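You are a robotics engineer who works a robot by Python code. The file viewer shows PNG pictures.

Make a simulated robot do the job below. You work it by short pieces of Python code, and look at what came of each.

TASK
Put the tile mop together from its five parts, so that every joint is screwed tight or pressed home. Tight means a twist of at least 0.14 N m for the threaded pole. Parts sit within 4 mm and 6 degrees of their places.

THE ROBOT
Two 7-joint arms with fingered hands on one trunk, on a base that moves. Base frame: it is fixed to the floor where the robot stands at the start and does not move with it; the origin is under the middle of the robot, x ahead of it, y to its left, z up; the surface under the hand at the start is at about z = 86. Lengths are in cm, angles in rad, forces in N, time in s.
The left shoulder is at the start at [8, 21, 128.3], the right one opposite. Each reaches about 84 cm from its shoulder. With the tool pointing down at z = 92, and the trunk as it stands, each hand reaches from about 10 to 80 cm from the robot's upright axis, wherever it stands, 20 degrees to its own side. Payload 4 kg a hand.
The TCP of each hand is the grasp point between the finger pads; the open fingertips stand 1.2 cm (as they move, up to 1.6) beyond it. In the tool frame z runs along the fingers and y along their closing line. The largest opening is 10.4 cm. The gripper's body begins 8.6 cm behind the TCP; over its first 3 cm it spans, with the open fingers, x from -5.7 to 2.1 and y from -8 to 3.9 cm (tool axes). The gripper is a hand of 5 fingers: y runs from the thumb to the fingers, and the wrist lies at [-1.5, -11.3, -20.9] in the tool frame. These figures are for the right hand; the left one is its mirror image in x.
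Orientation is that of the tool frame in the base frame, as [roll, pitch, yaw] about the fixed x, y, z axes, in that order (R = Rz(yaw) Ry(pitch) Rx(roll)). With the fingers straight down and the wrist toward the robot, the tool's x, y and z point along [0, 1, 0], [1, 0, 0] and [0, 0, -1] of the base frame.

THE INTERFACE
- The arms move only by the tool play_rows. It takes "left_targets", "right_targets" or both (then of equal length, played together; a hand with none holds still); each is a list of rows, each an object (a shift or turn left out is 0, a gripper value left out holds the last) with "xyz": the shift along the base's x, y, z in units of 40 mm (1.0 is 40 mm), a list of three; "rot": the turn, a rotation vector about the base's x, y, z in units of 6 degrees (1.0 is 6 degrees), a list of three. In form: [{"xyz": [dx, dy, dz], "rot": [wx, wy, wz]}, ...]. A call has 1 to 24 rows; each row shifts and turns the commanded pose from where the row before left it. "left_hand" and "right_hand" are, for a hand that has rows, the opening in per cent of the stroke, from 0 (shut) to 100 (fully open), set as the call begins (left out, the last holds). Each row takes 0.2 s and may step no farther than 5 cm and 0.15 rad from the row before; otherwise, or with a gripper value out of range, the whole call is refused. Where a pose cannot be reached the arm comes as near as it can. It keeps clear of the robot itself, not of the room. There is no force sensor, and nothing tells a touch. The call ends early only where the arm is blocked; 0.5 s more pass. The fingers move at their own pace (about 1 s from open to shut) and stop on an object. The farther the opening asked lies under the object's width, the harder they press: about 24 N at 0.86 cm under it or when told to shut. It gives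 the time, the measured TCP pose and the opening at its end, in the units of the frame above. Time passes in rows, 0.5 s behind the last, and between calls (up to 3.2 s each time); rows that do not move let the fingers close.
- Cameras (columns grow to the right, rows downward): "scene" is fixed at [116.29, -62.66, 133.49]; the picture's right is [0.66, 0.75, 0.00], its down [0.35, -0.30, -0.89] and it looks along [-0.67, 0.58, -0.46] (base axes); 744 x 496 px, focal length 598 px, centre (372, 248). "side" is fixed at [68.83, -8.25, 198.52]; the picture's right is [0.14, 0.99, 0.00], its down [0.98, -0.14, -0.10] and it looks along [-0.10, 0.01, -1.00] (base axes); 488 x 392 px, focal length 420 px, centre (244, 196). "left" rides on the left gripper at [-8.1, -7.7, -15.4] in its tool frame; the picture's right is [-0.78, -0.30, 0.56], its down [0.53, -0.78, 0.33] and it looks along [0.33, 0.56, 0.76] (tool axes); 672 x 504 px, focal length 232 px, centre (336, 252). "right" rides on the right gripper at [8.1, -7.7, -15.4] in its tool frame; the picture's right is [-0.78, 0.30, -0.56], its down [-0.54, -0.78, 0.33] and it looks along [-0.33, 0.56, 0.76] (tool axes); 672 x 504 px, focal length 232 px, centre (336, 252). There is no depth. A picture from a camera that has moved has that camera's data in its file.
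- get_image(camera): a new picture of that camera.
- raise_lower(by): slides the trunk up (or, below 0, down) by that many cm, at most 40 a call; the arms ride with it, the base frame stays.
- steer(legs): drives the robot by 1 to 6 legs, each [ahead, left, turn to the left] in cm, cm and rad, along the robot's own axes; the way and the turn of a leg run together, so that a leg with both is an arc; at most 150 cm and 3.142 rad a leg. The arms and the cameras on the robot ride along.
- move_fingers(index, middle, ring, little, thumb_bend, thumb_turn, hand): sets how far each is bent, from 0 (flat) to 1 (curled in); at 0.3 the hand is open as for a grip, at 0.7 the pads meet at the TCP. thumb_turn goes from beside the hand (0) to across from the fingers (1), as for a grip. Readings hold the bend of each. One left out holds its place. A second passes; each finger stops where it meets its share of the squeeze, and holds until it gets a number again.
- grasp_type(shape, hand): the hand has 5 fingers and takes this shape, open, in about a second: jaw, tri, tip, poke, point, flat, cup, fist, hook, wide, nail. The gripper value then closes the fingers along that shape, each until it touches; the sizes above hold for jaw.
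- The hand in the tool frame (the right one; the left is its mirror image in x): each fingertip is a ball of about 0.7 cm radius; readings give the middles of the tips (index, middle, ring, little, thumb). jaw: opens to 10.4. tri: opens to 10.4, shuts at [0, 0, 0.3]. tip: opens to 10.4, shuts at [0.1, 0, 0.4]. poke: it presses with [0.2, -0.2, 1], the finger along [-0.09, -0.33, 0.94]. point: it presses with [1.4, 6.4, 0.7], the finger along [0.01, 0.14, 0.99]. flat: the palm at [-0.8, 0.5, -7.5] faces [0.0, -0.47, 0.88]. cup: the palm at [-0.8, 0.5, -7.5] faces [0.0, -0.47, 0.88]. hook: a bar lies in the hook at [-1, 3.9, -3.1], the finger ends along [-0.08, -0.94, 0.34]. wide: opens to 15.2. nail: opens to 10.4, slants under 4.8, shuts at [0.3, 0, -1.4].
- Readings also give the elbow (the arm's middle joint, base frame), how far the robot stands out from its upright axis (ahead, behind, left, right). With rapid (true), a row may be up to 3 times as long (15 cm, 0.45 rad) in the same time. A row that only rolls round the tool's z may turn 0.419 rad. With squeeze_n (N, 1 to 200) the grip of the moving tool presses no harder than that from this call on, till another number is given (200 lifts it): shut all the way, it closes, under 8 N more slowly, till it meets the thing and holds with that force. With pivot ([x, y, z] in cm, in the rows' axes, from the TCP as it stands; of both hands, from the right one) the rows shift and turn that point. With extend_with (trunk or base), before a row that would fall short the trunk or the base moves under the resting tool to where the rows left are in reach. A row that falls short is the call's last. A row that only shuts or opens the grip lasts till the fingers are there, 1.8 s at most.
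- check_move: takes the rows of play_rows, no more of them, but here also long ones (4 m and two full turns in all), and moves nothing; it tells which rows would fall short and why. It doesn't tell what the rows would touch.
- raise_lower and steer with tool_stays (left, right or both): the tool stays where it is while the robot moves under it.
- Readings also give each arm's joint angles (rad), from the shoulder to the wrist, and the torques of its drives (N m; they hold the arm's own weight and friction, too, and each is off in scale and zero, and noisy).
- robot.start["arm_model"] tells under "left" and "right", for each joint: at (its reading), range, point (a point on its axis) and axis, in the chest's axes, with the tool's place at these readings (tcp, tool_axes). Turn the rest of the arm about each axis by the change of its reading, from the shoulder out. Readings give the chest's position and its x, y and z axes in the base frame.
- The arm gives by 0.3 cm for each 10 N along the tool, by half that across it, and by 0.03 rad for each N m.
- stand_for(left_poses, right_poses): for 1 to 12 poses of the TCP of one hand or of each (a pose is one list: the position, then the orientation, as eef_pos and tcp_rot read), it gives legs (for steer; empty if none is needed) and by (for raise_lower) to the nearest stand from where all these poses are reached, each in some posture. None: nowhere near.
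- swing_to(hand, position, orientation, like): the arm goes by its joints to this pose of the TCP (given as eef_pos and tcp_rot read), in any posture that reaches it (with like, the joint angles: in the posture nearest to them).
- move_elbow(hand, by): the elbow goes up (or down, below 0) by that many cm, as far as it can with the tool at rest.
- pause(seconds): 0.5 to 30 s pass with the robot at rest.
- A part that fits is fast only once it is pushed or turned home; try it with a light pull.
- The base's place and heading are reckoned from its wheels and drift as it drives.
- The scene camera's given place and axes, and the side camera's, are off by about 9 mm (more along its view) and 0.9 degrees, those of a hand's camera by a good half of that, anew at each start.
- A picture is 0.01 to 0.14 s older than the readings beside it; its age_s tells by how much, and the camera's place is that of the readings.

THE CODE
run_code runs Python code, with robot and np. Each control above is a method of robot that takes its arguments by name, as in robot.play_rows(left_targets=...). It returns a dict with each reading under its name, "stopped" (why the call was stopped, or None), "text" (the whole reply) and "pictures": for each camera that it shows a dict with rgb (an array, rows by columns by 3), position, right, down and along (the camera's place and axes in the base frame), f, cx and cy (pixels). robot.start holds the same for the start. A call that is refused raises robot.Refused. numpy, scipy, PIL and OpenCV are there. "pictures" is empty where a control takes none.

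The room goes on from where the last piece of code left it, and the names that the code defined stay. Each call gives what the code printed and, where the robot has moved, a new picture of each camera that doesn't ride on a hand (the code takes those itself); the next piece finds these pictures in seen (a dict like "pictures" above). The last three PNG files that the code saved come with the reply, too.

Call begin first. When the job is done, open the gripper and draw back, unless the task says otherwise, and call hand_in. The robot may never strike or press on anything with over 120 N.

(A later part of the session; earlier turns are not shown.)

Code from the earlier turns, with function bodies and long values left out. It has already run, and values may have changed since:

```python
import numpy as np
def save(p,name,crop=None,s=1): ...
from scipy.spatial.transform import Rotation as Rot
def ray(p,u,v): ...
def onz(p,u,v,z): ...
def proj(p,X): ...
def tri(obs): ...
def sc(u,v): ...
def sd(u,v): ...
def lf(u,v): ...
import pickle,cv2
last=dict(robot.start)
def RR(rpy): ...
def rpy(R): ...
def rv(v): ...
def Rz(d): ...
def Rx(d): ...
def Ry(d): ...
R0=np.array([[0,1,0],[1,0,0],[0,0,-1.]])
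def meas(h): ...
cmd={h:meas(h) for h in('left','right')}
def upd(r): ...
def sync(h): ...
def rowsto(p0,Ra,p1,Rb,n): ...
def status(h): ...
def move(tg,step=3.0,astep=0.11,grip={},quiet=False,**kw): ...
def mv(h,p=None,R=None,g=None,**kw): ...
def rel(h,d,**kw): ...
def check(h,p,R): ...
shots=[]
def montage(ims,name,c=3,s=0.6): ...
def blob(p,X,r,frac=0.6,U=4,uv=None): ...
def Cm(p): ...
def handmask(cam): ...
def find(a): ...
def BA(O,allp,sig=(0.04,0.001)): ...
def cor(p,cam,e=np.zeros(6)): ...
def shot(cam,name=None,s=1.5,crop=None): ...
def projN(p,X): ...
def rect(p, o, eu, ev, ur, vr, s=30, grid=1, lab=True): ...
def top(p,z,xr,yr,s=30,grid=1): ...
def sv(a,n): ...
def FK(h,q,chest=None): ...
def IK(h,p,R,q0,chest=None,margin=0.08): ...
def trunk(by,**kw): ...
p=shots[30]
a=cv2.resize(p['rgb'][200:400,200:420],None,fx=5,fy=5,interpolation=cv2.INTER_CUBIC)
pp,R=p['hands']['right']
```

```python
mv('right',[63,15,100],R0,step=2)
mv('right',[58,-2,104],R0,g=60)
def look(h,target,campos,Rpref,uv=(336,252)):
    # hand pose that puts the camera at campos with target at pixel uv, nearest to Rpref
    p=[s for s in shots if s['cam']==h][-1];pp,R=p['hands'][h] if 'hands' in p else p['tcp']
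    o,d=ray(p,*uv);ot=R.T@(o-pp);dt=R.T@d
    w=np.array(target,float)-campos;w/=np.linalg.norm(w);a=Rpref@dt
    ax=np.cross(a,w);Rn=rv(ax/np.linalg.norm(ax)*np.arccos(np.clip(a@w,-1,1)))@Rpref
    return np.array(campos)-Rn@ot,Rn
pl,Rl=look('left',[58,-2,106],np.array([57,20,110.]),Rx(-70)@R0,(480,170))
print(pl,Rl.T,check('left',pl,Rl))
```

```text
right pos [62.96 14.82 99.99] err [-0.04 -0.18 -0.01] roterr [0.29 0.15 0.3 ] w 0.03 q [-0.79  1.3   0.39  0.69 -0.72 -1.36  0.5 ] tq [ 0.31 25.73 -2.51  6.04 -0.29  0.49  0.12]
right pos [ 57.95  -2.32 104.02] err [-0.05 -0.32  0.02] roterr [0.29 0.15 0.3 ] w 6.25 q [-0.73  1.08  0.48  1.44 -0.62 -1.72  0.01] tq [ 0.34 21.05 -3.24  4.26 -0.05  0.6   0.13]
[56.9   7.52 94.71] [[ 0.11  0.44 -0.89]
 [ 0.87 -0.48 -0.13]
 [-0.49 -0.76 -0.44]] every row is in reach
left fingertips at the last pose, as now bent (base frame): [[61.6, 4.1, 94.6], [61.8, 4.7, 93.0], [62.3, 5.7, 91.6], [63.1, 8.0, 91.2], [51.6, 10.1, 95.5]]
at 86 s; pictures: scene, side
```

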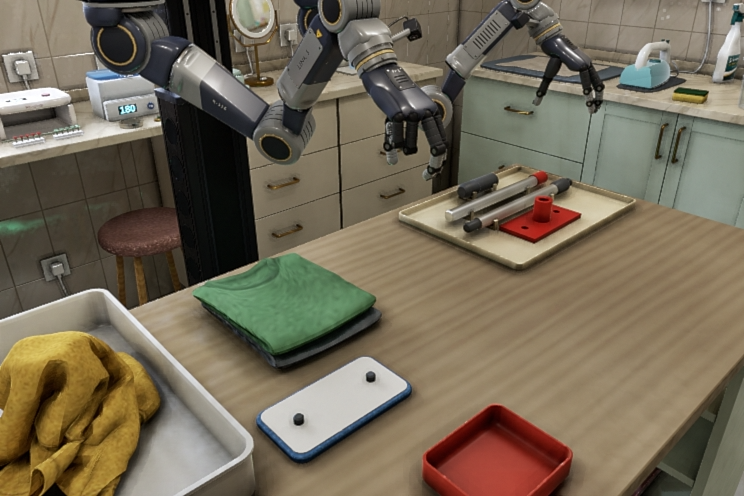

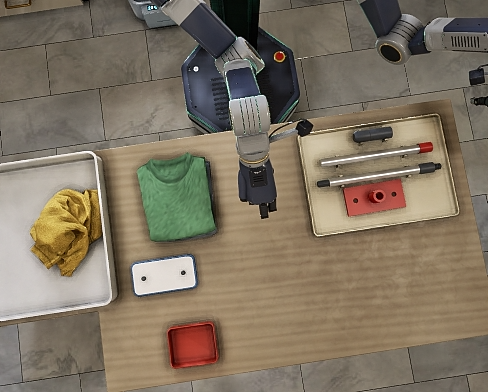

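```python
mv('right',[58,-4,114],R0)
pl,Rl=look('left',[58,-4,117],np.array([57,24,117.]),Rx(-70)@R0,(450,190))
print(pl,Rl.T,check('left',pl,Rl))
mv('left',[54,38,110],Rx(-35)@R0)
mv('left',pl,Rl)
p=shot('left','a.png')
def toolview(p,h,x0=0,ur=(-10,10),vr=(-14,3),s=40):
    pp,R=p['hands'][h];return rect(p,pp+R[:,0]*x0,R[:,1],R[:,2],ur,vr,s)
sv(toolview(p,'right',-1),'b.png')
```

```text
right pos [ 57.74  -4.12 113.99] err [-0.26 -0.12 -0.01] roterr [0.17 0.26 0.24] w 6.25 q [-0.66  1.34  0.43  1.35 -0.69 -1.88 -0.07] tq [ 0.17 20.89 -3.09  3.24  0.09  0.71  0.14]
[ 56.88   7.69 105.88] [[ 0.15  0.17 -0.97]
 [ 0.85 -0.52  0.04]
 [-0.5  -0.84 -0.22]] every row is in reach
left fingertips at the last pose, as now bent (base frame): [[61.5, 4.2, 106.9], [61.8, 4.3, 105.2], [62.3, 4.9, 103.6], [63.2, 6.9, 102.6], [51.6, 10.4, 105.8]]
left pos [ 53.84  37.79 110.27] err [-0.16 -0.21  0.27] roterr [-0.01  0.12 -0.07] w 10.38 q [ 0.62  1.14  0.17  1.25  0.77 -2.02 -0.02] tq [-0.12 15.14  0.23  4.33  0.82  0.63 -0.03]
left pos [ 56.6    7.63 106.13] err [-0.28 -0.06  0.25] roterr [-0.05 -0.14 -0.14] w 10.38 q [ 0.23  0.9  -0.06  0.97  1.49 -1.68  0.12] tq [-0.34 14.9   1.4   5.81  1.33  0.32 -0.11]
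shot 32 left
at 92 s; pictures: scene, side, a.png, b.png
```

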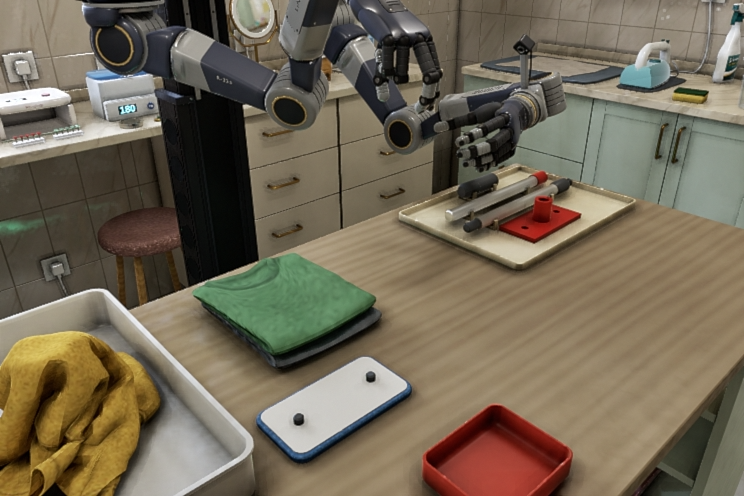

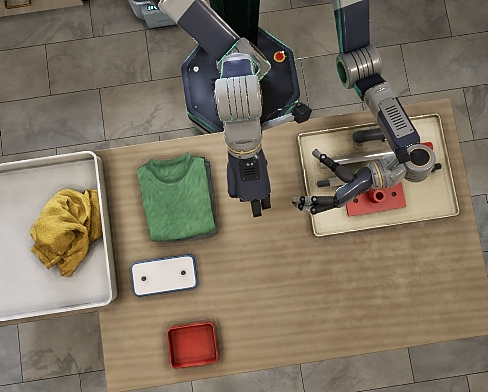

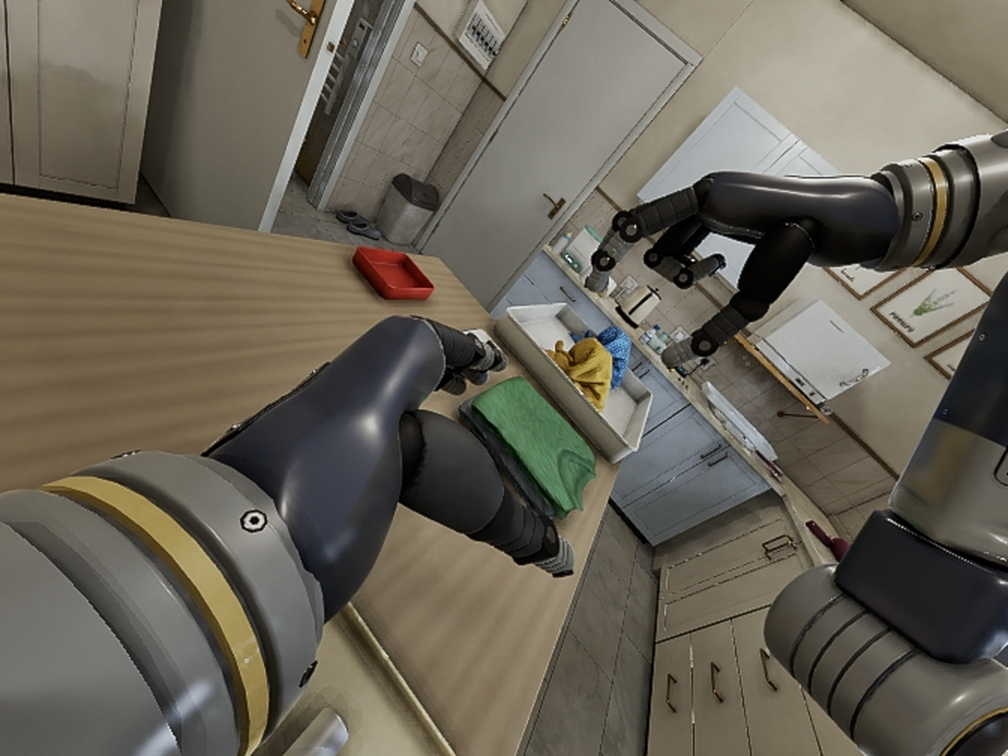

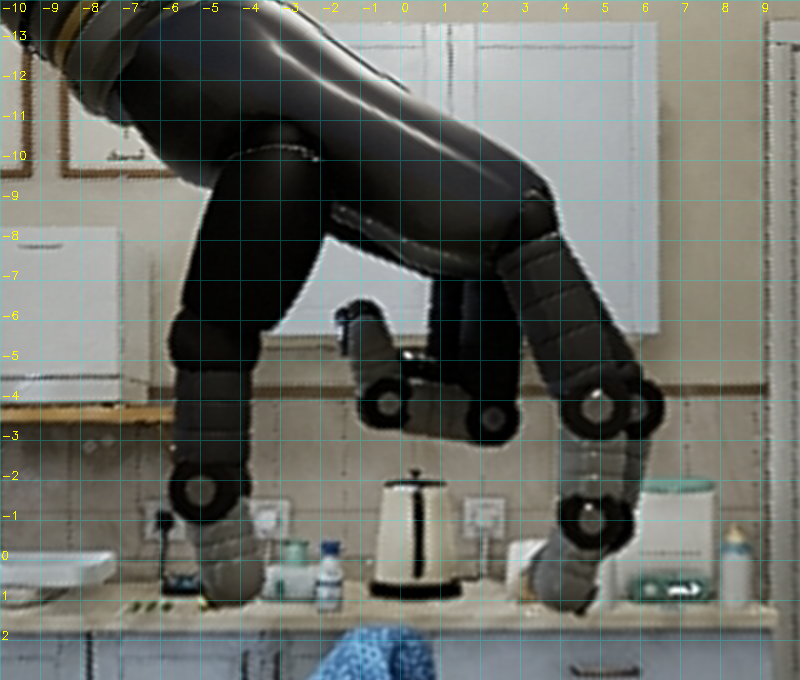

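```python
mv('left',[54,36,110],Rx(-45)@R0,quiet=True)
mv('left',[52,54,104],Rz(15)@R0,quiet=True)
mv('right',[56,-15,104],R0,quiet=True)
trunk(12)
mv('right',[64.37,19.77,109],R0)
for z in np.linspace(109,101.5,7)[1:]:
    t0=last['t'];mv('right',[64.47,19.78,z],R0);print(last['t']-t0,last['chest position'],last['right_fingertips'][:3])
mv('right',[64.37,19.77,109],R0,step=1.5)
t0=last['t'];mv('right',[64.47,19.78,101.5],R0,step=1.5);print(last['t']-t0)
mv('right',[58,0,112],R0)
```

```text
left pos [ 51.85  53.72 116.02] err [-0.15 -0.28  0.02] roterr [-0.02  0.09 -0.09] w 10.38 q [ 1.05  1.14 -0.47  1.3   0.68 -1.66 -0.12] tq [-0.02 15.37  2.77  4.31  0.19  0.75  0.06]
right pos [ 55.79 -15.13 115.92] err [-0.21 -0.13 -0.08] roterr [0.29 0.15 0.24] w 6.25 q [-0.55  1.02  0.59  1.69 -0.53 -1.84 -0.32] tq [ 0.82 18.96 -4.04  3.41  0.2   0.53  0.01]
[0.41, 0.18, 130.35] [20.41, 44.46, 116.07] [28.66, -6.87, 113.09]
right pos [ 63.91  19.38 109.21] err [-0.46 -0.39  0.21] roterr [0.29 0.15 0.24] w 6.25 q [-0.77  1.43  0.36  0.3  -0.76 -1.2   0.71] tq [ 0.08 26.36 -1.24  7.69 -0.29  0.5   0.03]
right pos [ 64.12  19.52 107.89] err [-0.35 -0.26  0.14] roterr [0.29 0.26 0.24] w 6.25 q [-0.76  1.42  0.36  0.27 -0.77 -1.17  0.73] tq [-0.05 26.22 -0.66  7.53 -0.31  0.44  0.05]
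0.5999999999999943 [0.51, 0.37, 130.48] [[0.86, 3.77, 0.39], [-0.87, 3.84, 0.46], [-2.53, -0.68, -5.54]]
right pos [ 64.15  19.51 106.73] err [-0.32 -0.27  0.23] roterr [0.17 0.26 0.3 ] w 6.25 q [-0.76  1.4   0.35  0.27 -0.77 -1.15  0.74] tq [ 0.14 26.33 -0.99  7.69 -0.4   0.42  0.09]
0.5999999999999943 [0.5, 0.37, 130.48] [[0.86, 3.77, 0.39], [-0.87, 3.84, 0.46], [-2.53, -0.68, -5.54]]
right pos [ 64.24  19.52 105.35] err [-0.23 -0.26  0.1 ] roterr [0.29 0.26 0.24] w 6.25 q [-0.76  1.39  0.35  0.24 -0.77 -1.12  0.76] tq [-0.04 26.24 -0.55  7.53 -0.34  0.39  0.03]
0.7000000000000028 [0.5, 0.37, 130.48] [[0.86, 3.77, 0.39], [-0.87, 3.84, 0.46], [-2.53, -0.68, -5.54]]
right pos [ 64.07  19.54 103.99] err [-0.4  -0.24 -0.01] roterr [0.17 0.26 0.24] w 6.25 q [-0.76  1.37  0.34  0.24 -0.77 -1.1   0.77] tq [ 0.08 27.06 -0.84  7.81 -0.39  0.46  0.08]
0.6000000000000085 [0.5, 0.37, 130.48] [[0.86, 3.77, 0.39], [-0.87, 3.84, 0.46], [-2.53, -0.68, -5.54]]
right pos [ 64.27  19.49 102.74] err [-0.2  -0.29 -0.01] roterr [0.17 0.26 0.24] w 6.25 q [-0.75  1.36  0.34  0.21 -0.77 -1.07  0.8 ] tq [-0.23 26.14 -0.84  7.88 -0.43  0.47  0.07]
0.5999999999999943 [0.5, 0.37, 130.48] [[0.86, 3.77, 0.39], [-0.87, 3.84, 0.46], [-2.53, -0.68, -5.54]]
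right pos [ 64.07  19.51 101.62] err [-0.4  -0.27  0.12] roterr [0.17 0.15 0.24] w 6.25 q [-0.74  1.36  0.33  0.17 -0.78 -1.04  0.82] tq [-0.01 25.95 -0.46  7.86 -0.36  0.4   0.05]
0.7999999999999972 [0.49, 0.36, 130.48] [[0.86, 3.77, 0.39], [-0.87, 3.84, 0.46], [-2.53, -0.68, -5.54]]
right pos [ 63.86  19.57 109.04] err [-0.51 -0.2   0.04] roterr [0.17 0.26 0.3 ] w 6.25 q [-0.77  1.43  0.34  0.3  -0.74 -1.2   0.72] tq [ 0.39 27.33 -1.18  7.05 -0.43  0.58  0.17]
right pos [ 64.16  19.53 101.41] err [-0.31 -0.25 -0.09] roterr [0.17 0.15 0.24] w 6.25 q [-0.74  1.36  0.3   0.17 -0.75 -1.04  0.82] tq [ 0.32 25.91 -0.32  7.84 -0.37  0.42  0.11]
1.6999999999999886
right pos [ 57.56  -0.21 112.15] err [-0.44 -0.21  0.15] roterr [0.29 0.26 0.24] w 6.25 q [-0.79  0.98  0.51  1.44 -0.62 -1.64  0.08] tq [ 0.57 20.63 -3.67  4.77 -0.07  0.71  0.17]
at 114 s; pictures: scene, side
```

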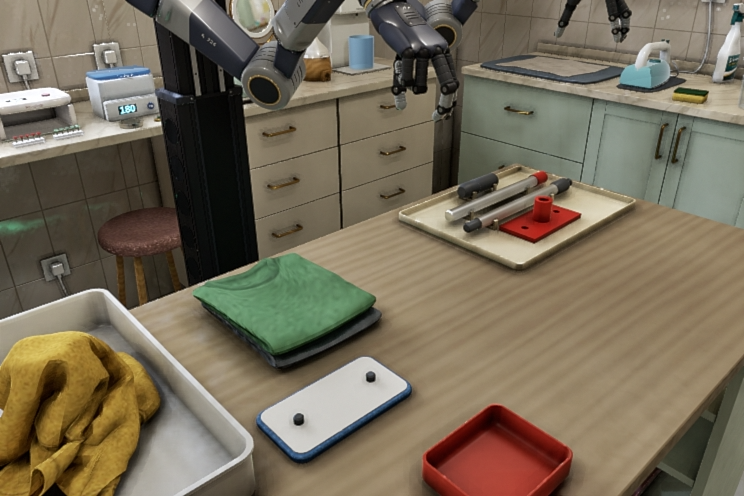

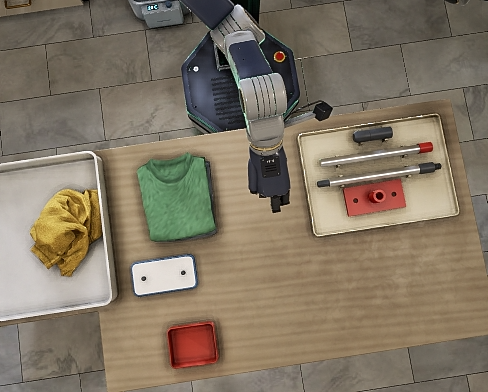

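```python
def goto(h,p,R=None,tol=0.12,it=2,**kw):
    # move so that the measured pose is p,R (free air only)
    p=np.array(p,float);mp,mR=meas(h)
    R=mR if R is None else R
    ok=mv(h,p+off[h][0],off[h][1]@R,quiet=True,**kw)
    for i in range(it):
        if not ok: break
        mp,mR=meas(h);e=p-mp;er=R@mR.T
        if np.linalg.norm(e)<tol and Rot.from_matrix(er).magnitude()<0.004: break
        if np.linalg.norm(e)>1.0: print('large error',e);break
        off[h]=(off[h][0]+0.8*e,rv(0.8*Rot.from_matrix(er).as_rotvec())@off[h][1])
        ok=mv(h,p+off[h][0],off[h][1]@R,quiet=True)
    mp,mR=meas(h)
    print(h,'at',mp,'miss',mp-p,np.degrees(Rot.from_matrix(mR@R.T).as_rotvec()),'w',last[h+'_grip_width'],'q',np.array(last[h+'_joint angles']))
    return ok
off={h:(np.zeros(3),np.eye(3)) for h in cmd}
mv('right',[54,-22,112],R0,quiet=True)
upd(robot.grasp_type(shape='tri',hand='left'))
RL=Rz(-20)@R0
goto('left',[62.25,27.55,98],RL,g=50)
def plate_pose(p,c0,ztop,yaw=0):
    u=np.array([-np.sin(np.radians(yaw)),np.cos(np.radians(yaw)),0]);out={}
    for k,X,r_,fr,z in(('h1',np.r_[c0,ztop]-5.2*u,.55,.6,ztop),('h2',np.r_[c0,ztop]+5.2*u,.55,.6,ztop),('s',np.r_[c0,ztop+3.87],.9,.4,ztop+3.87)):
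        b=blob(p,X,r_,fr)
        if b is not None: out[k]=onz(p,*b[1],z)
    return out
print(plate_pose(shot('left','a.png'),[62.25,27.55],87.33,1))
ims=[]
for z in(94.5,93,91.8):
    goto('left',[62.25,27.55,z],RL,step=1);p=shot('left');ims.append(p['rgb'][200:440,280:520]);print(plate_pose(p,[62.25,27.55],87.33,1))
montage(ims,'b.png',3,1.8)
```

```text
left at [62.15 27.66 97.96] miss [-0.1   0.11 -0.04] [-0.07 -0.01 -0.16] w 5.12 q [ 0.65  0.81 -0.68  1.23  0.7  -1.26 -0.33]
shot 33 left
{'h1': array([62.46, 22.36, 87.33]), 's': array([62.38, 27.57, 91.2 ])}
left at [62.18 27.47 94.58] miss [-0.07 -0.08  0.08] [ 0.34 -0.4   0.42] w 5.12 q [ 0.66  0.76 -0.71  1.2   0.68 -1.17 -0.35]
shot 34 left
{'h1': array([62.33, 22.43, 87.33]), 's': array([62.22, 27.62, 91.2 ])}
left at [62.23 27.5  92.96] miss [-0.02 -0.05 -0.04] [-0.15  0.09 -0.16] w 5.12 q [ 0.65  0.75 -0.71  1.14  0.7  -1.14 -0.39]
shot 35 left
{'h1': array([62.26, 22.39, 87.33]), 's': array([62.05, 27.46, 91.2 ])}
left at [62.17 27.6  92.05] miss [-0.08  0.05  0.25] [ 0.26 -0.13  0.42] w 5.12 q [ 0.65  0.73 -0.71  1.14  0.68 -1.11 -0.39]
shot 36 left
{'h1': array([62.26, 22.39, 87.33]), 's': array([62.1 , 27.54, 91.2 ])}
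at 127 s; pictures: scene, side, a.png, b.png
```

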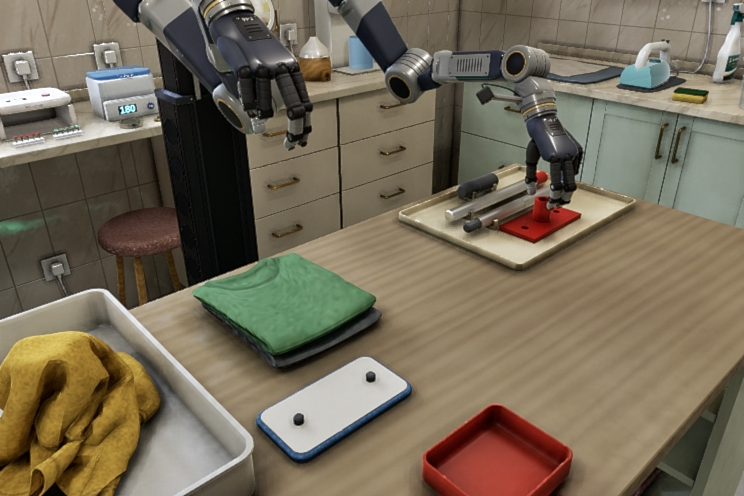

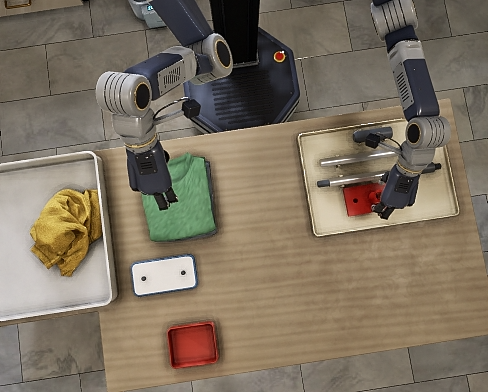

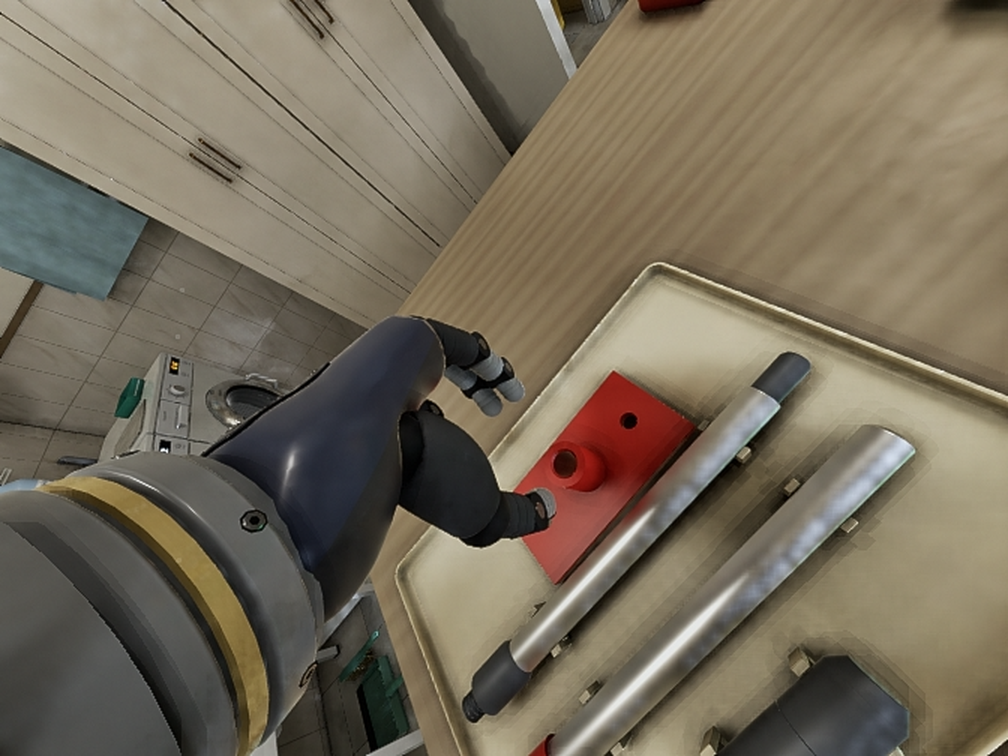

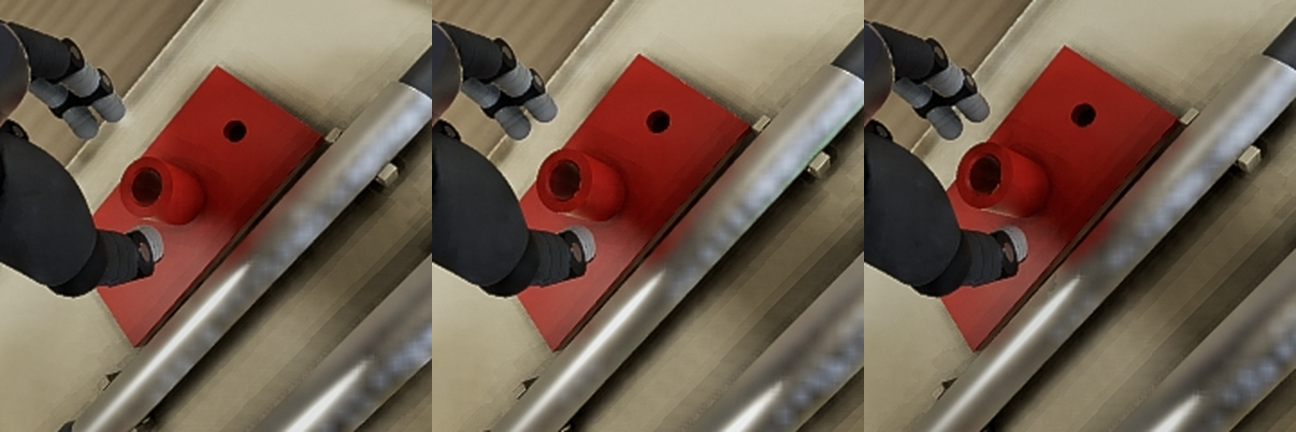

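```python
ims=[]
for z in(91,90.2,89.5):
    goto('left',[62.25,27.55,z],RL,step=0.5,it=0);p=shot('left');ims.append(p['rgb'][200:440,280:520]);o=plate_pose(p,[62.25,27.55],87.33,1);print(o)
    if 'h1' not in o or np.linalg.norm(o['h1'][:2]-[62.33,22.4])>0.4: break
montage(ims,'b.png',3,1.8)
```

```text
left at [62.19 27.54 91.21] miss [-0.06 -0.01  0.21] [ 0.28 -0.07  0.42] w 5.12 q [ 0.64  0.72 -0.71  1.12  0.68 -1.09 -0.4 ]
shot 37 left
{'h1': array([62.25, 22.43, 87.33]), 's': array([61.99, 27.44, 91.2 ])}
left at [62.16 27.6  90.3 ] miss [-0.09  0.05  0.1 ] [ 0.28 -0.07  0.42] w 5.12 q [ 0.64  0.71 -0.71  1.11  0.68 -1.07 -0.41]
shot 38 left
{'h1': array([62.28, 22.45, 87.33]), 's': array([62.05, 27.49, 91.2 ])}
left at [62.15 27.62 89.74] miss [-0.1   0.07  0.24] [ 0.26 -0.13  0.42] w 5.12 q [ 0.64  0.7  -0.71  1.09  0.68 -1.05 -0.42]
shot 39 left
{'h1': array([62.29, 22.3 , 87.33]), 's': array([62.07, 27.4 , 91.2 ])}
at 129 s; pictures: scene, side, b.png
```

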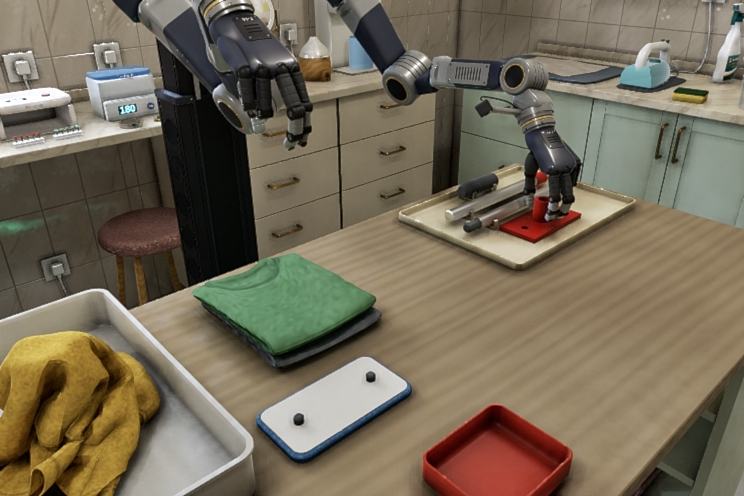

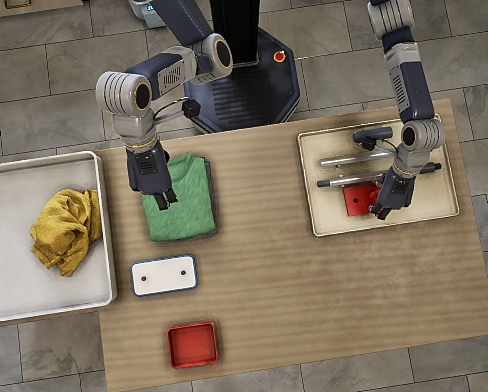

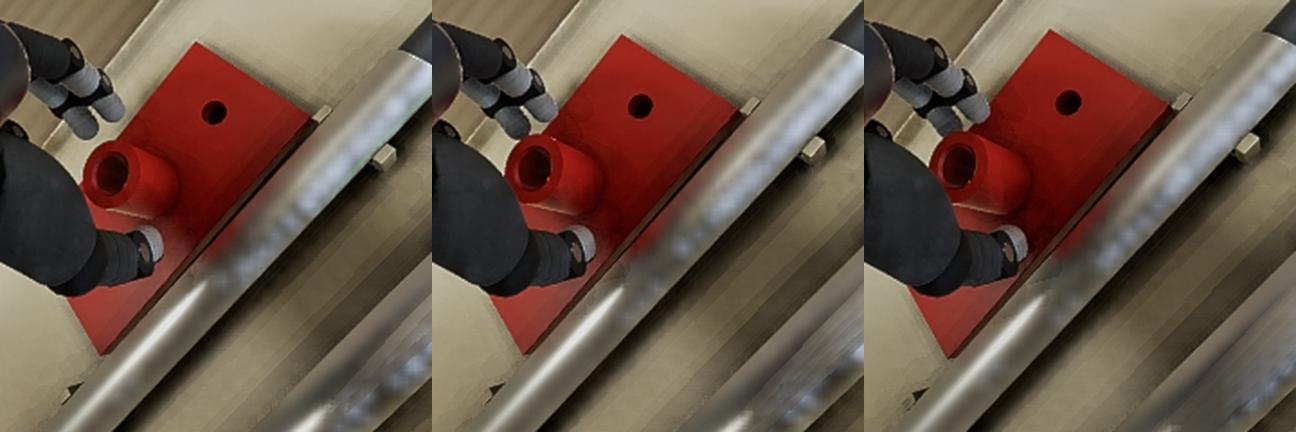

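```python
mv('left',g=0,squeeze_n=6);print(last['left_fingertips'])
ims=[shot('left')['rgb'][200:440,280:520]]
mv('left',g=0,squeeze_n=15);print(last['left_fingertips'])
ims.append(shot('left')['rgb'][200:440,280:520])
if last['left_grip_width']>2:
    rel('left',[0.6,0,4],step=0.8);print(last['left_fingertips'])
    ims.append(shot('left')['rgb'][200:440,280:520])
montage(ims,'b.png',3,1.8)
```

```text
left pos [62.16 27.63 89.74] err [-0.26 -0.14  0.22] roterr [ 0.2  -0.03 -0.03] w 2.5 q [ 0.64  0.7  -0.71  1.09  0.68 -1.05 -0.42] tq [-0.39 13.08  2.33  6.21  0.35  0.82  0.07]
[[-0.92, 1.73, 0.44], [0.91, 1.93, 0.41], [2.52, -0.68, -6.02], [3.62, -0.77, -6.58], [0.03, -2.24, 0.32]]
shot 40 left
left pos [62.18 27.61 89.75] err [-0.24 -0.16  0.23] roterr [ 0.17 -0.09 -0.04] w 2.35 q [ 0.64  0.7  -0.71  1.09  0.68 -1.05 -0.42] tq [ 0.12 12.47  2.4   6.36  0.3   0.78  0.01]
[[-0.92, 1.75, 0.38], [0.8, 1.76, 0.43], [2.57, -0.57, -6.37], [3.72, -0.58, -6.94], [-0.06, -2.16, 0.27]]
shot 41 left
left pos [62.87 27.65 93.72] err [-0.15 -0.12  0.2 ] roterr [ 0.17 -0.09 -0.04] w 2.34 q [ 0.63  0.76 -0.69  1.14  0.69 -1.15 -0.37] tq [-0.26 13.84  2.74  5.8   0.39  0.78  0.05]
[[-0.92, 1.75, 0.38], [0.8, 1.76, 0.43], [2.54, -0.39, -6.53], [3.73, -0.55, -6.99], [-0.17, -2.06, 0.32]]
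shot 42 left
at 134 s; pictures: scene, side, b.png
```

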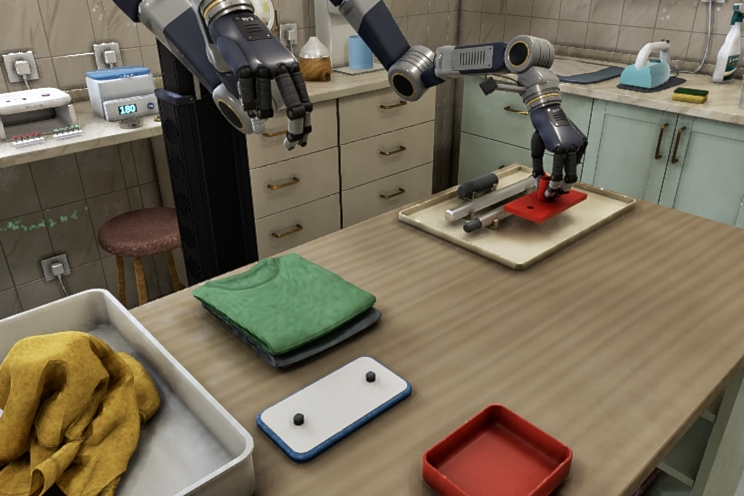

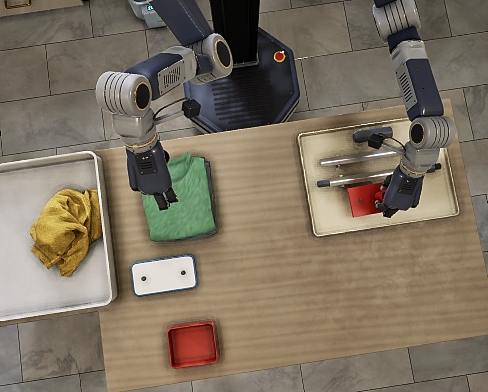

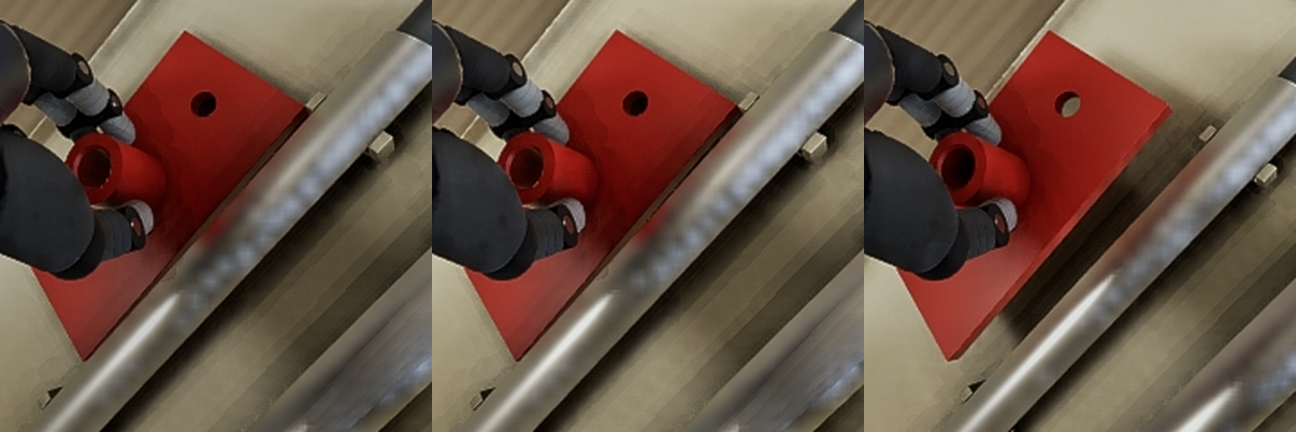

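```python
mv('right',[50,-34,110],R0,quiet=True)
goto('left',[63,26,97],RL,it=0)
print(check('left',[62,-2,90],RL))
goto('left',[62,-2,97],RL,it=0)
goto('left',[62,-2,90.5],RL,step=1.5,it=1)
ims=[shot('left')['rgb'][200:440,280:520]]
for z in(89.7,89.3):
    goto('left',[62,-2,z],RL,step=0.4,it=0);ims.append(shot('left')['rgb'][200:440,280:520]);status('left')
montage(ims,'b.png',3,1.8)
```

```text
left at [63.   26.16 97.31] miss [0.   0.16 0.31] [ 0.39 -0.1   0.42] w 2.34 q [ 0.62  0.81 -0.71  1.21  0.68 -1.22 -0.28]
every row is in reach
left fingertips at the last pose, as now bent (base frame): [[63.0, -3.6, 89.8], [63.7, -2.0, 89.8], [62.2, 0.3, 96.7], [62.5, 1.5, 97.2], [59.7, -1.6, 89.9]]
left at [62.09 -2.01 97.18] miss [ 0.09 -0.01  0.18] [ 0.39 -0.1   0.42] w 2.34 q [ 0.03  0.89 -0.82  1.14  0.37 -1.18  0.39]
left at [61.95 -2.03 90.54] miss [-0.05 -0.03  0.04] [-0.13  0.33 -0.04] w 2.34 q [ 0.01  0.81 -0.83  1.02  0.34 -1.01  0.38]
shot 43 left
left at [61.96 -1.99 89.75] miss [-0.04  0.01  0.05] [-0.14  0.27 -0.04] w 2.34 q [ 0.01  0.8  -0.83  1.    0.34 -0.99  0.37]
shot 44 left
left pos [61.96 -1.99 89.75] err [-0.19 -0.22  0.19] roterr [ 0.08  0.22 -0.16] w 2.34 q [ 0.01  0.8  -0.83  1.    0.34 -0.99  0.37] tq [-0.44 14.64  2.78  5.94 -0.18  0.96  0.  ]
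left at [61.92 -1.95 89.38] miss [-0.08  0.05  0.08] [-0.14  0.27 -0.04] w 2.35 q [ 0.    0.79 -0.83  0.98  0.34 -0.97  0.37]
shot 45 left
left pos [61.92 -1.95 89.38] err [-0.23 -0.18  0.22] roterr [ 0.08  0.22 -0.16] w 2.35 q [ 0.    0.79 -0.83  0.98  0.34 -0.97  0.37] tq [-0.31 14.24  2.64  5.76 -0.14  0.91 -0.01]
at 143 s; pictures: scene, side, b.png
```

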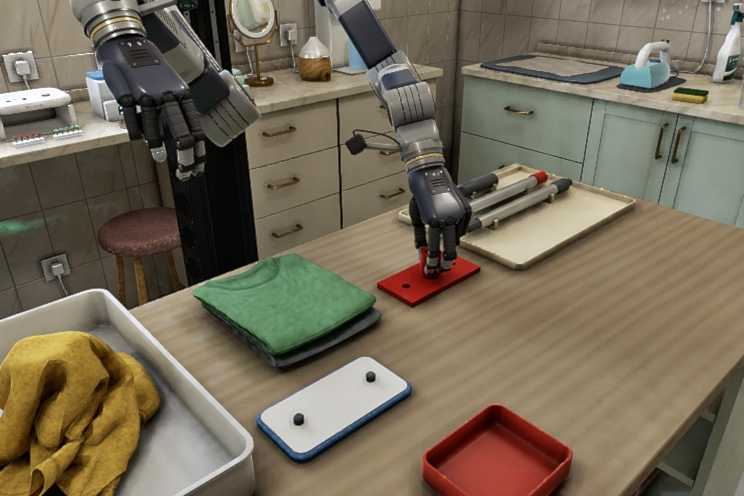

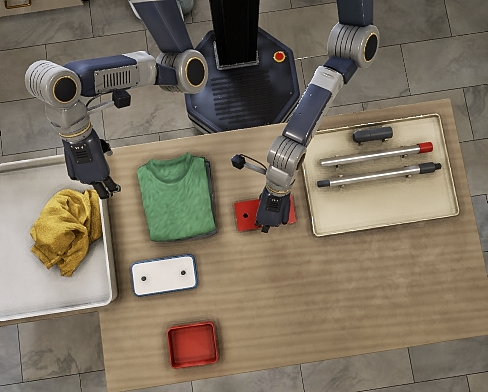

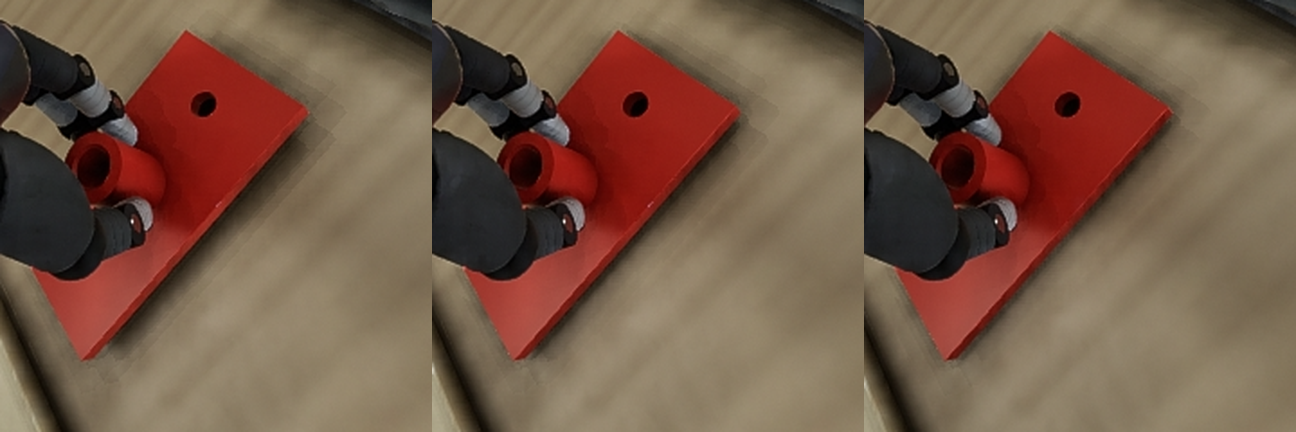

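```python
rel('left',[0,0,-0.15]);shot('left')
mv('left',g=52,quiet=True);upd(robot.pause(seconds=0.5))
rel('left',[0,0,10],step=1.5,quiet=True)
goto('left',[62,10,104],RL,it=0);a=shot('left')
goto('left',[54,34,110],R0,it=0)
goto('right',[62,-14,104],R0,it=0,g=52);b=shot('right')
trunk(-8,tool_stays='both')
goto('right',[62,-2,97],R0,it=1);c=shot('right','a.png')
def plate3d(ps,c0,ztop,yaw=0):
    u=np.array([-np.sin(np.radians(yaw)),np.cos(np.radians(yaw)),0]);out={}
    for k,X,r_,fr in(('h1',np.r_[c0,ztop]-5.2*u,.55,.6),('h2',np.r_[c0,ztop]+5.2*u,.55,.6),('s',np.r_[c0,ztop+3.87],.9,.4)):
        ob=[]
        for p in ps:
            bb=blob(p,X,r_,fr)
            if bb is not None: ob.append((p,*bb[1]))
        if len(ob)>1: out[k]=tri(ob);print(k,out[k])
    return out
plate3d([a,b,c],[62,-2],86.9,1);
```

```text
left pos [61.97 -1.96 89.33] err [-0.18 -0.19  0.32] roterr [ 0.08  0.22 -0.16] w 2.35 q [ 0.    0.8  -0.83  0.98  0.34 -0.97  0.37] tq [-0.04 14.02  2.33  5.28 -0.18  0.75 -0.04]
shot 46 left
left at [ 61.74   9.98 104.05] miss [-0.26 -0.02  0.05] [-0.14  0.27 -0.04] w 5.34 q [ 0.31  0.9  -0.74  1.36  0.53 -1.39  0.15]
shot 47 left
left at [ 53.76  34.01 110.06] miss [-0.24  0.01  0.06] [-0.17  0.49  0.13] w 5.34 q [ 0.82  0.85 -0.58  1.68  0.59 -1.7   0.03]
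right at [ 61.44 -14.32 104.04] miss [-0.56 -0.32  0.04] [0.29 0.26 0.24] w 5.35 q [-0.56  0.84  0.69  1.44 -0.42 -1.45 -0.22]
shot 48 right
left pos [ 53.77  34.13 110.25] err [-0.38 -0.1   0.39] roterr [-0.    0.38 -0.05] w 5.34 q [ 0.78  1.07 -0.51  1.63  0.68 -1.85  0.1 ] tq [ 0.36 12.48  2.29  3.22 -0.14  0.94 -0.07]
right pos [ 61.4  -14.31 104.05] err [-0.6  -0.31  0.05] roterr [0.17 0.15 0.24] w 5.35 q [-0.53  1.02  0.64  1.46 -0.5  -1.61 -0.26] tq [ 0.13 19.09 -3.35  4.87  0.24  0.66  0.13]
[0.39, 0.2, 122.49] [25.58, 39.32, 106.57] [28.64, -7.13, 105.35]
right at [62.04 -1.96 97.03] miss [0.04 0.04 0.03] [0.17 0.26 0.24] w 5.35 q [-0.72  0.92  0.58  1.27 -0.56 -1.4   0.08]
shot 49 right
h1 (array([61.93, -7.03, 87.17]), [array([-0.6, -0.3]), array([-0.3,  0.6])])
h2 (array([61.89,  3.29, 87.27]), [array([-0.8, -0.5]), array([-0.2,  0.4]), array([-0.3,  0.6])])
s (array([61.9 , -1.88, 91.09]), [array([-1.1, -0.2]), array([-0. ,  0.2]), array([-0.1,  1. ])])
at 158 s; pictures: scene, side, a.png
```

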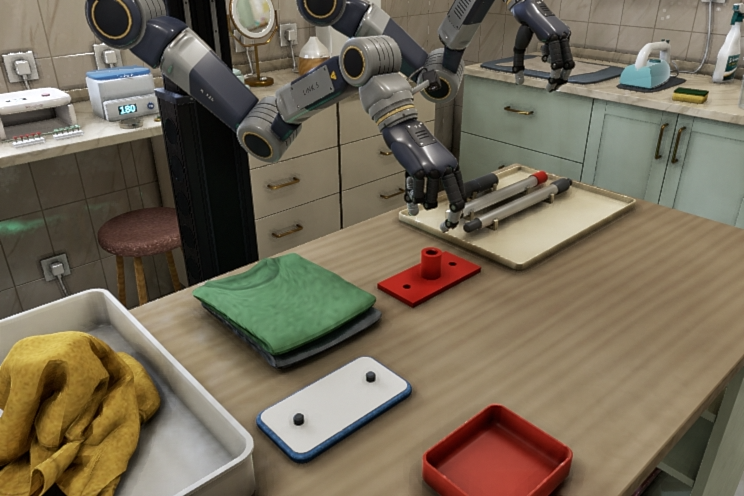

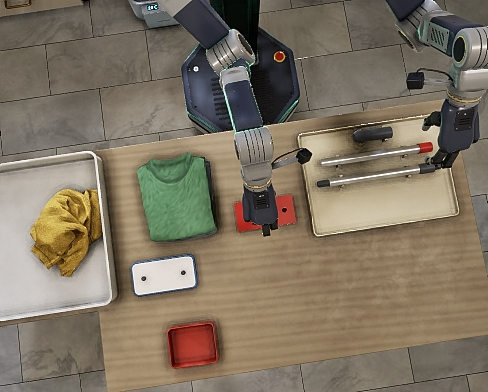

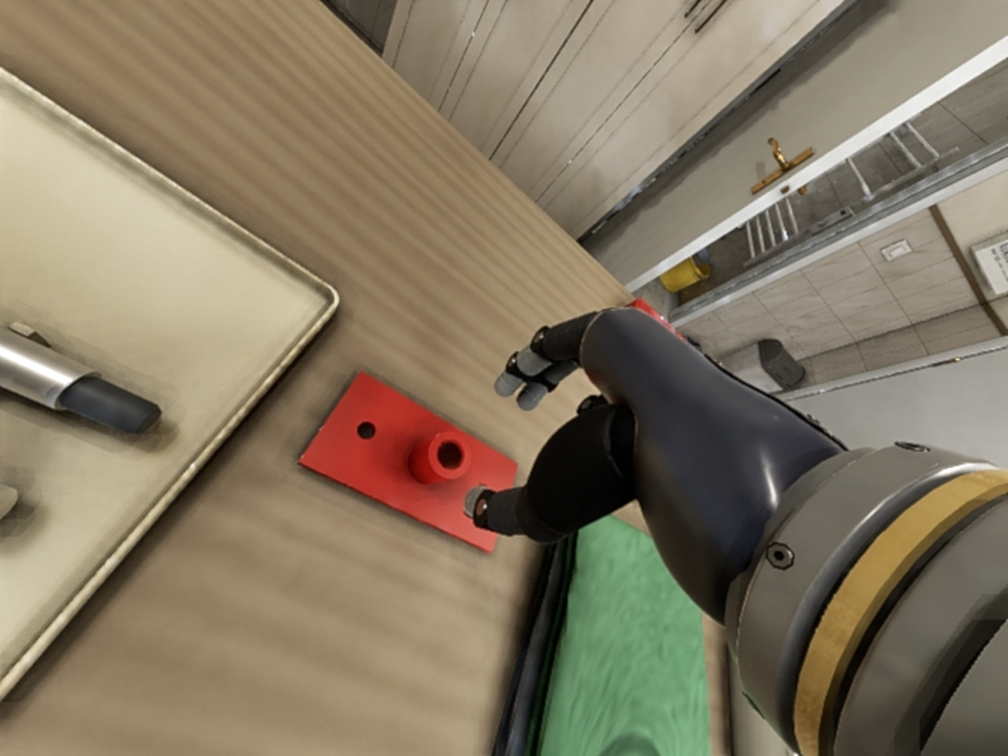

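```python
ims=[]
ok=True
for z in(93,91.5,90.3,89.3):
    goto('right',[61.95,-1.87,z],R0,step=0.7,it=0);p=shot('right');o=plate_pose(p,[61.9,-1.87],87.1,0);print(o)
    if 'h2' not in o or np.linalg.norm(o['h2'][:2]-[61.9,3.3])>0.4: ok=False;break
ims.append(p['rgb'][200:440,160:400])
if ok:
    mv('right',g=0,squeeze_n=6);mv('right',g=0,squeeze_n=18);print(last['right_fingertips'])
    ims.append(shot('right')['rgb'][200:440,160:400])
    if last['right_grip_width']>2:
        rel('right',[0,0,7],step=1.2);ims.append(shot('right')['rgb'][200:440,160:400])
montage(ims,'b.png',3,1.8)
```

```text
right at [61.94 -1.87 93.17] miss [-0.01  0.    0.17] [0.29 0.15 0.24] w 5.35 q [-0.74  0.86  0.62  1.25 -0.55 -1.31  0.1 ]
shot 50 right
{'h2': array([61.8 ,  3.51, 87.1 ]), 's': array([61.8 , -1.56, 90.97])}
right at [61.97 -1.83 91.54] miss [0.02 0.04 0.04] [0.17 0.26 0.3 ] w 5.35 q [-0.74  0.83  0.62  1.23 -0.55 -1.27  0.11]
shot 51 right
{'h2': array([62.07,  3.37, 87.1 ]), 's': array([62.09, -1.75, 90.97])}
right at [61.99 -2.03 90.49] miss [ 0.04 -0.16  0.19] [0.29 0.15 0.24] w 5.35 q [-0.74  0.81  0.63  1.22 -0.54 -1.24  0.12]
shot 52 right
{'h2': array([61.97,  3.43, 87.1 ]), 's': array([62.  , -1.66, 90.97])}
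right at [61.99 -1.79 89.36] miss [0.04 0.08 0.06] [0.29 0.26 0.24] w 5.35 q [-0.74  0.8   0.63  1.2  -0.53 -1.22  0.13]
shot 53 right
{'h2': array([61.78,  3.45, 87.1 ]), 's': array([61.79, -1.61, 90.97])}
right pos [61.98 -1.82 89.39] err [-0.5  -0.19 -0.05] roterr [0.42 0.27 0.43] w 2.46 q [-0.74  0.79  0.63  1.2  -0.53 -1.22  0.13] tq [ 0.6  18.6  -2.73  6.57 -0.1   0.69  0.07]
right pos [61.9  -1.96 89.38] err [-0.58 -0.33 -0.06] roterr [0.42 0.27 0.43] w 2.31 q [-0.74  0.79  0.63  1.2  -0.53 -1.22  0.13] tq [ 0.09 19.61 -2.69  6.92 -0.06  0.63  0.13]
[[0.81, 1.89, 0.4], [-0.87, 1.77, 0.4], [-2.44, -0.54, -6.42], [-3.72, -0.57, -6.99], [-0.01, -1.9, 0.27]]
shot 54 right
right pos [61.95 -1.9  96.25] err [-0.53 -0.27 -0.19] roterr [0.31 0.27 0.43] w 2.16 q [-0.73  0.91  0.59  1.26 -0.56 -1.38  0.09] tq [ 0.19 21.23 -3.78  6.99 -0.1   0.67  0.12]
shot 55 right
at 167 s; pictures: scene, side, b.png
```

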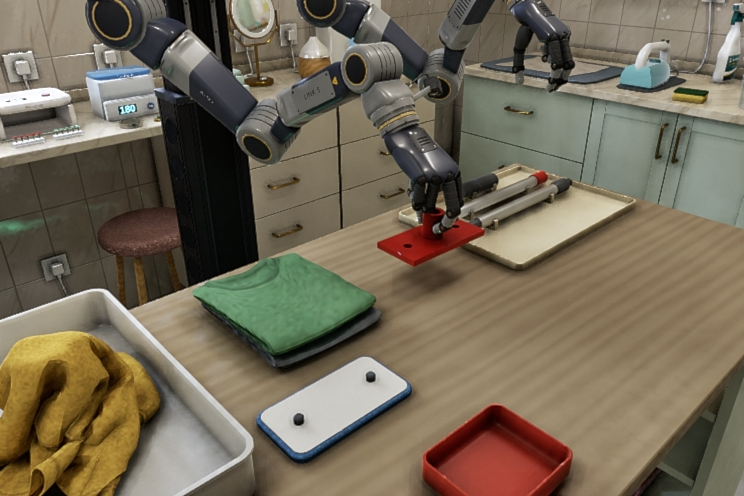

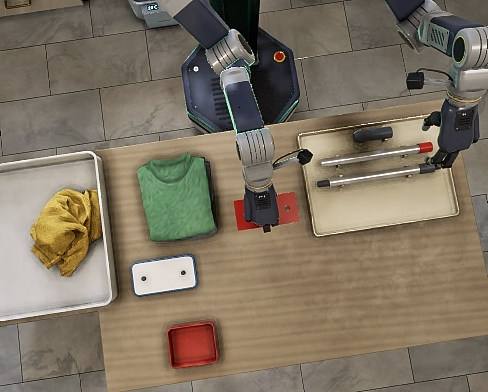

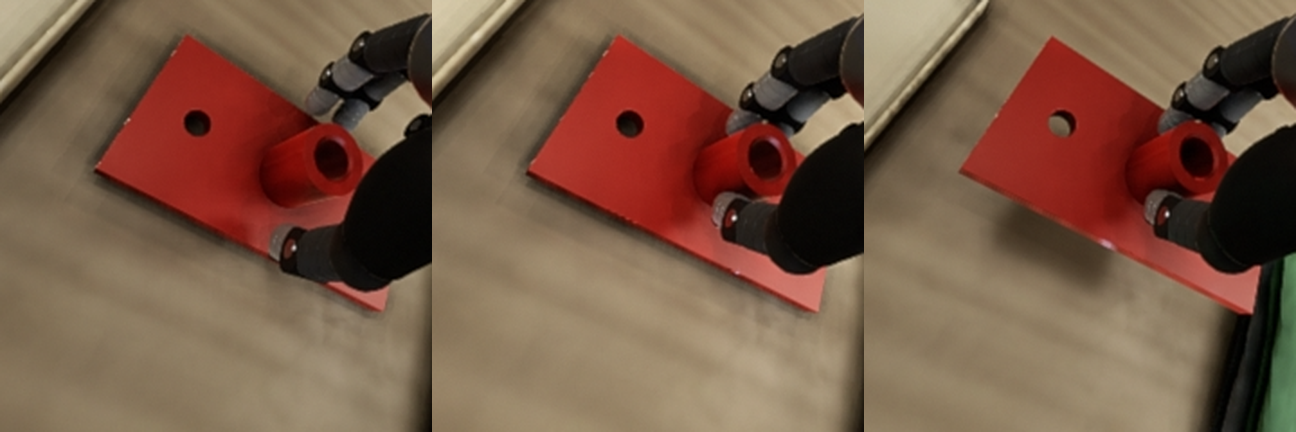

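```python
print(check('right',[74.7,-30.4,89.5],R0))
goto('right',[74.27,-22,97],R0,it=0)
goto('right',[74.27,-36,97],R0,it=0);a=shot('right')
goto('right',[74.27,-30.6,97],R0,it=0);b=shot('right')
goto('right',[74.27,-30.6,92.5],R0,it=0,step=1);c=shot('right','a.png',3,(140,190,420,440))
zt=meas('right')[0][2]-2.28
sv(np.vstack([top(c,zt,(68,81),(-42,-20),45),top(c,87.0,(68,81),(-42,-20),45)]),'b.png')
sv(np.vstack([top(a,87.0,(68,81),(-42,-20),45),top(b,87.0,(68,81),(-42,-20),45)]),'c.png')
```

```text
every row is in reach
right fingertips at the last pose, as now bent (base frame): [[76.1, -29.8, 89.1], [76.0, -31.6, 89.1], [73.7, -33.2, 96.0], [73.6, -34.4, 96.5], [72.3, -30.6, 89.2]]
right at [ 74.27 -21.91  97.07] miss [0.   0.09 0.07] [-0.11  0.02 -0.22] w 2.16 q [-0.16  1.2   0.63  0.73 -0.44 -1.17 -0.26]
right at [ 74.21 -36.12  97.15] miss [-0.06 -0.12  0.15] [-0.11 -0.09 -0.22] w 2.16 q [ 0.14  1.3   0.68  0.5  -0.37 -1.11 -0.49]
shot 56 right
right at [ 74.22 -30.79  97.13] miss [-0.05 -0.19  0.13] [-0.23 -0.09 -0.33] w 2.16 q [ 0.01  1.24  0.66  0.64 -0.38 -1.15 -0.41]
shot 57 right
right at [ 74.36 -30.89  92.53] miss [ 0.09 -0.29  0.03] [-0.11 -0.09 -0.33] w 2.16 q [ 0.02  1.18  0.66  0.59 -0.36 -1.05 -0.42]
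shot 58 right
at 173 s; pictures: scene, side, a.png, b.png, c.png
```

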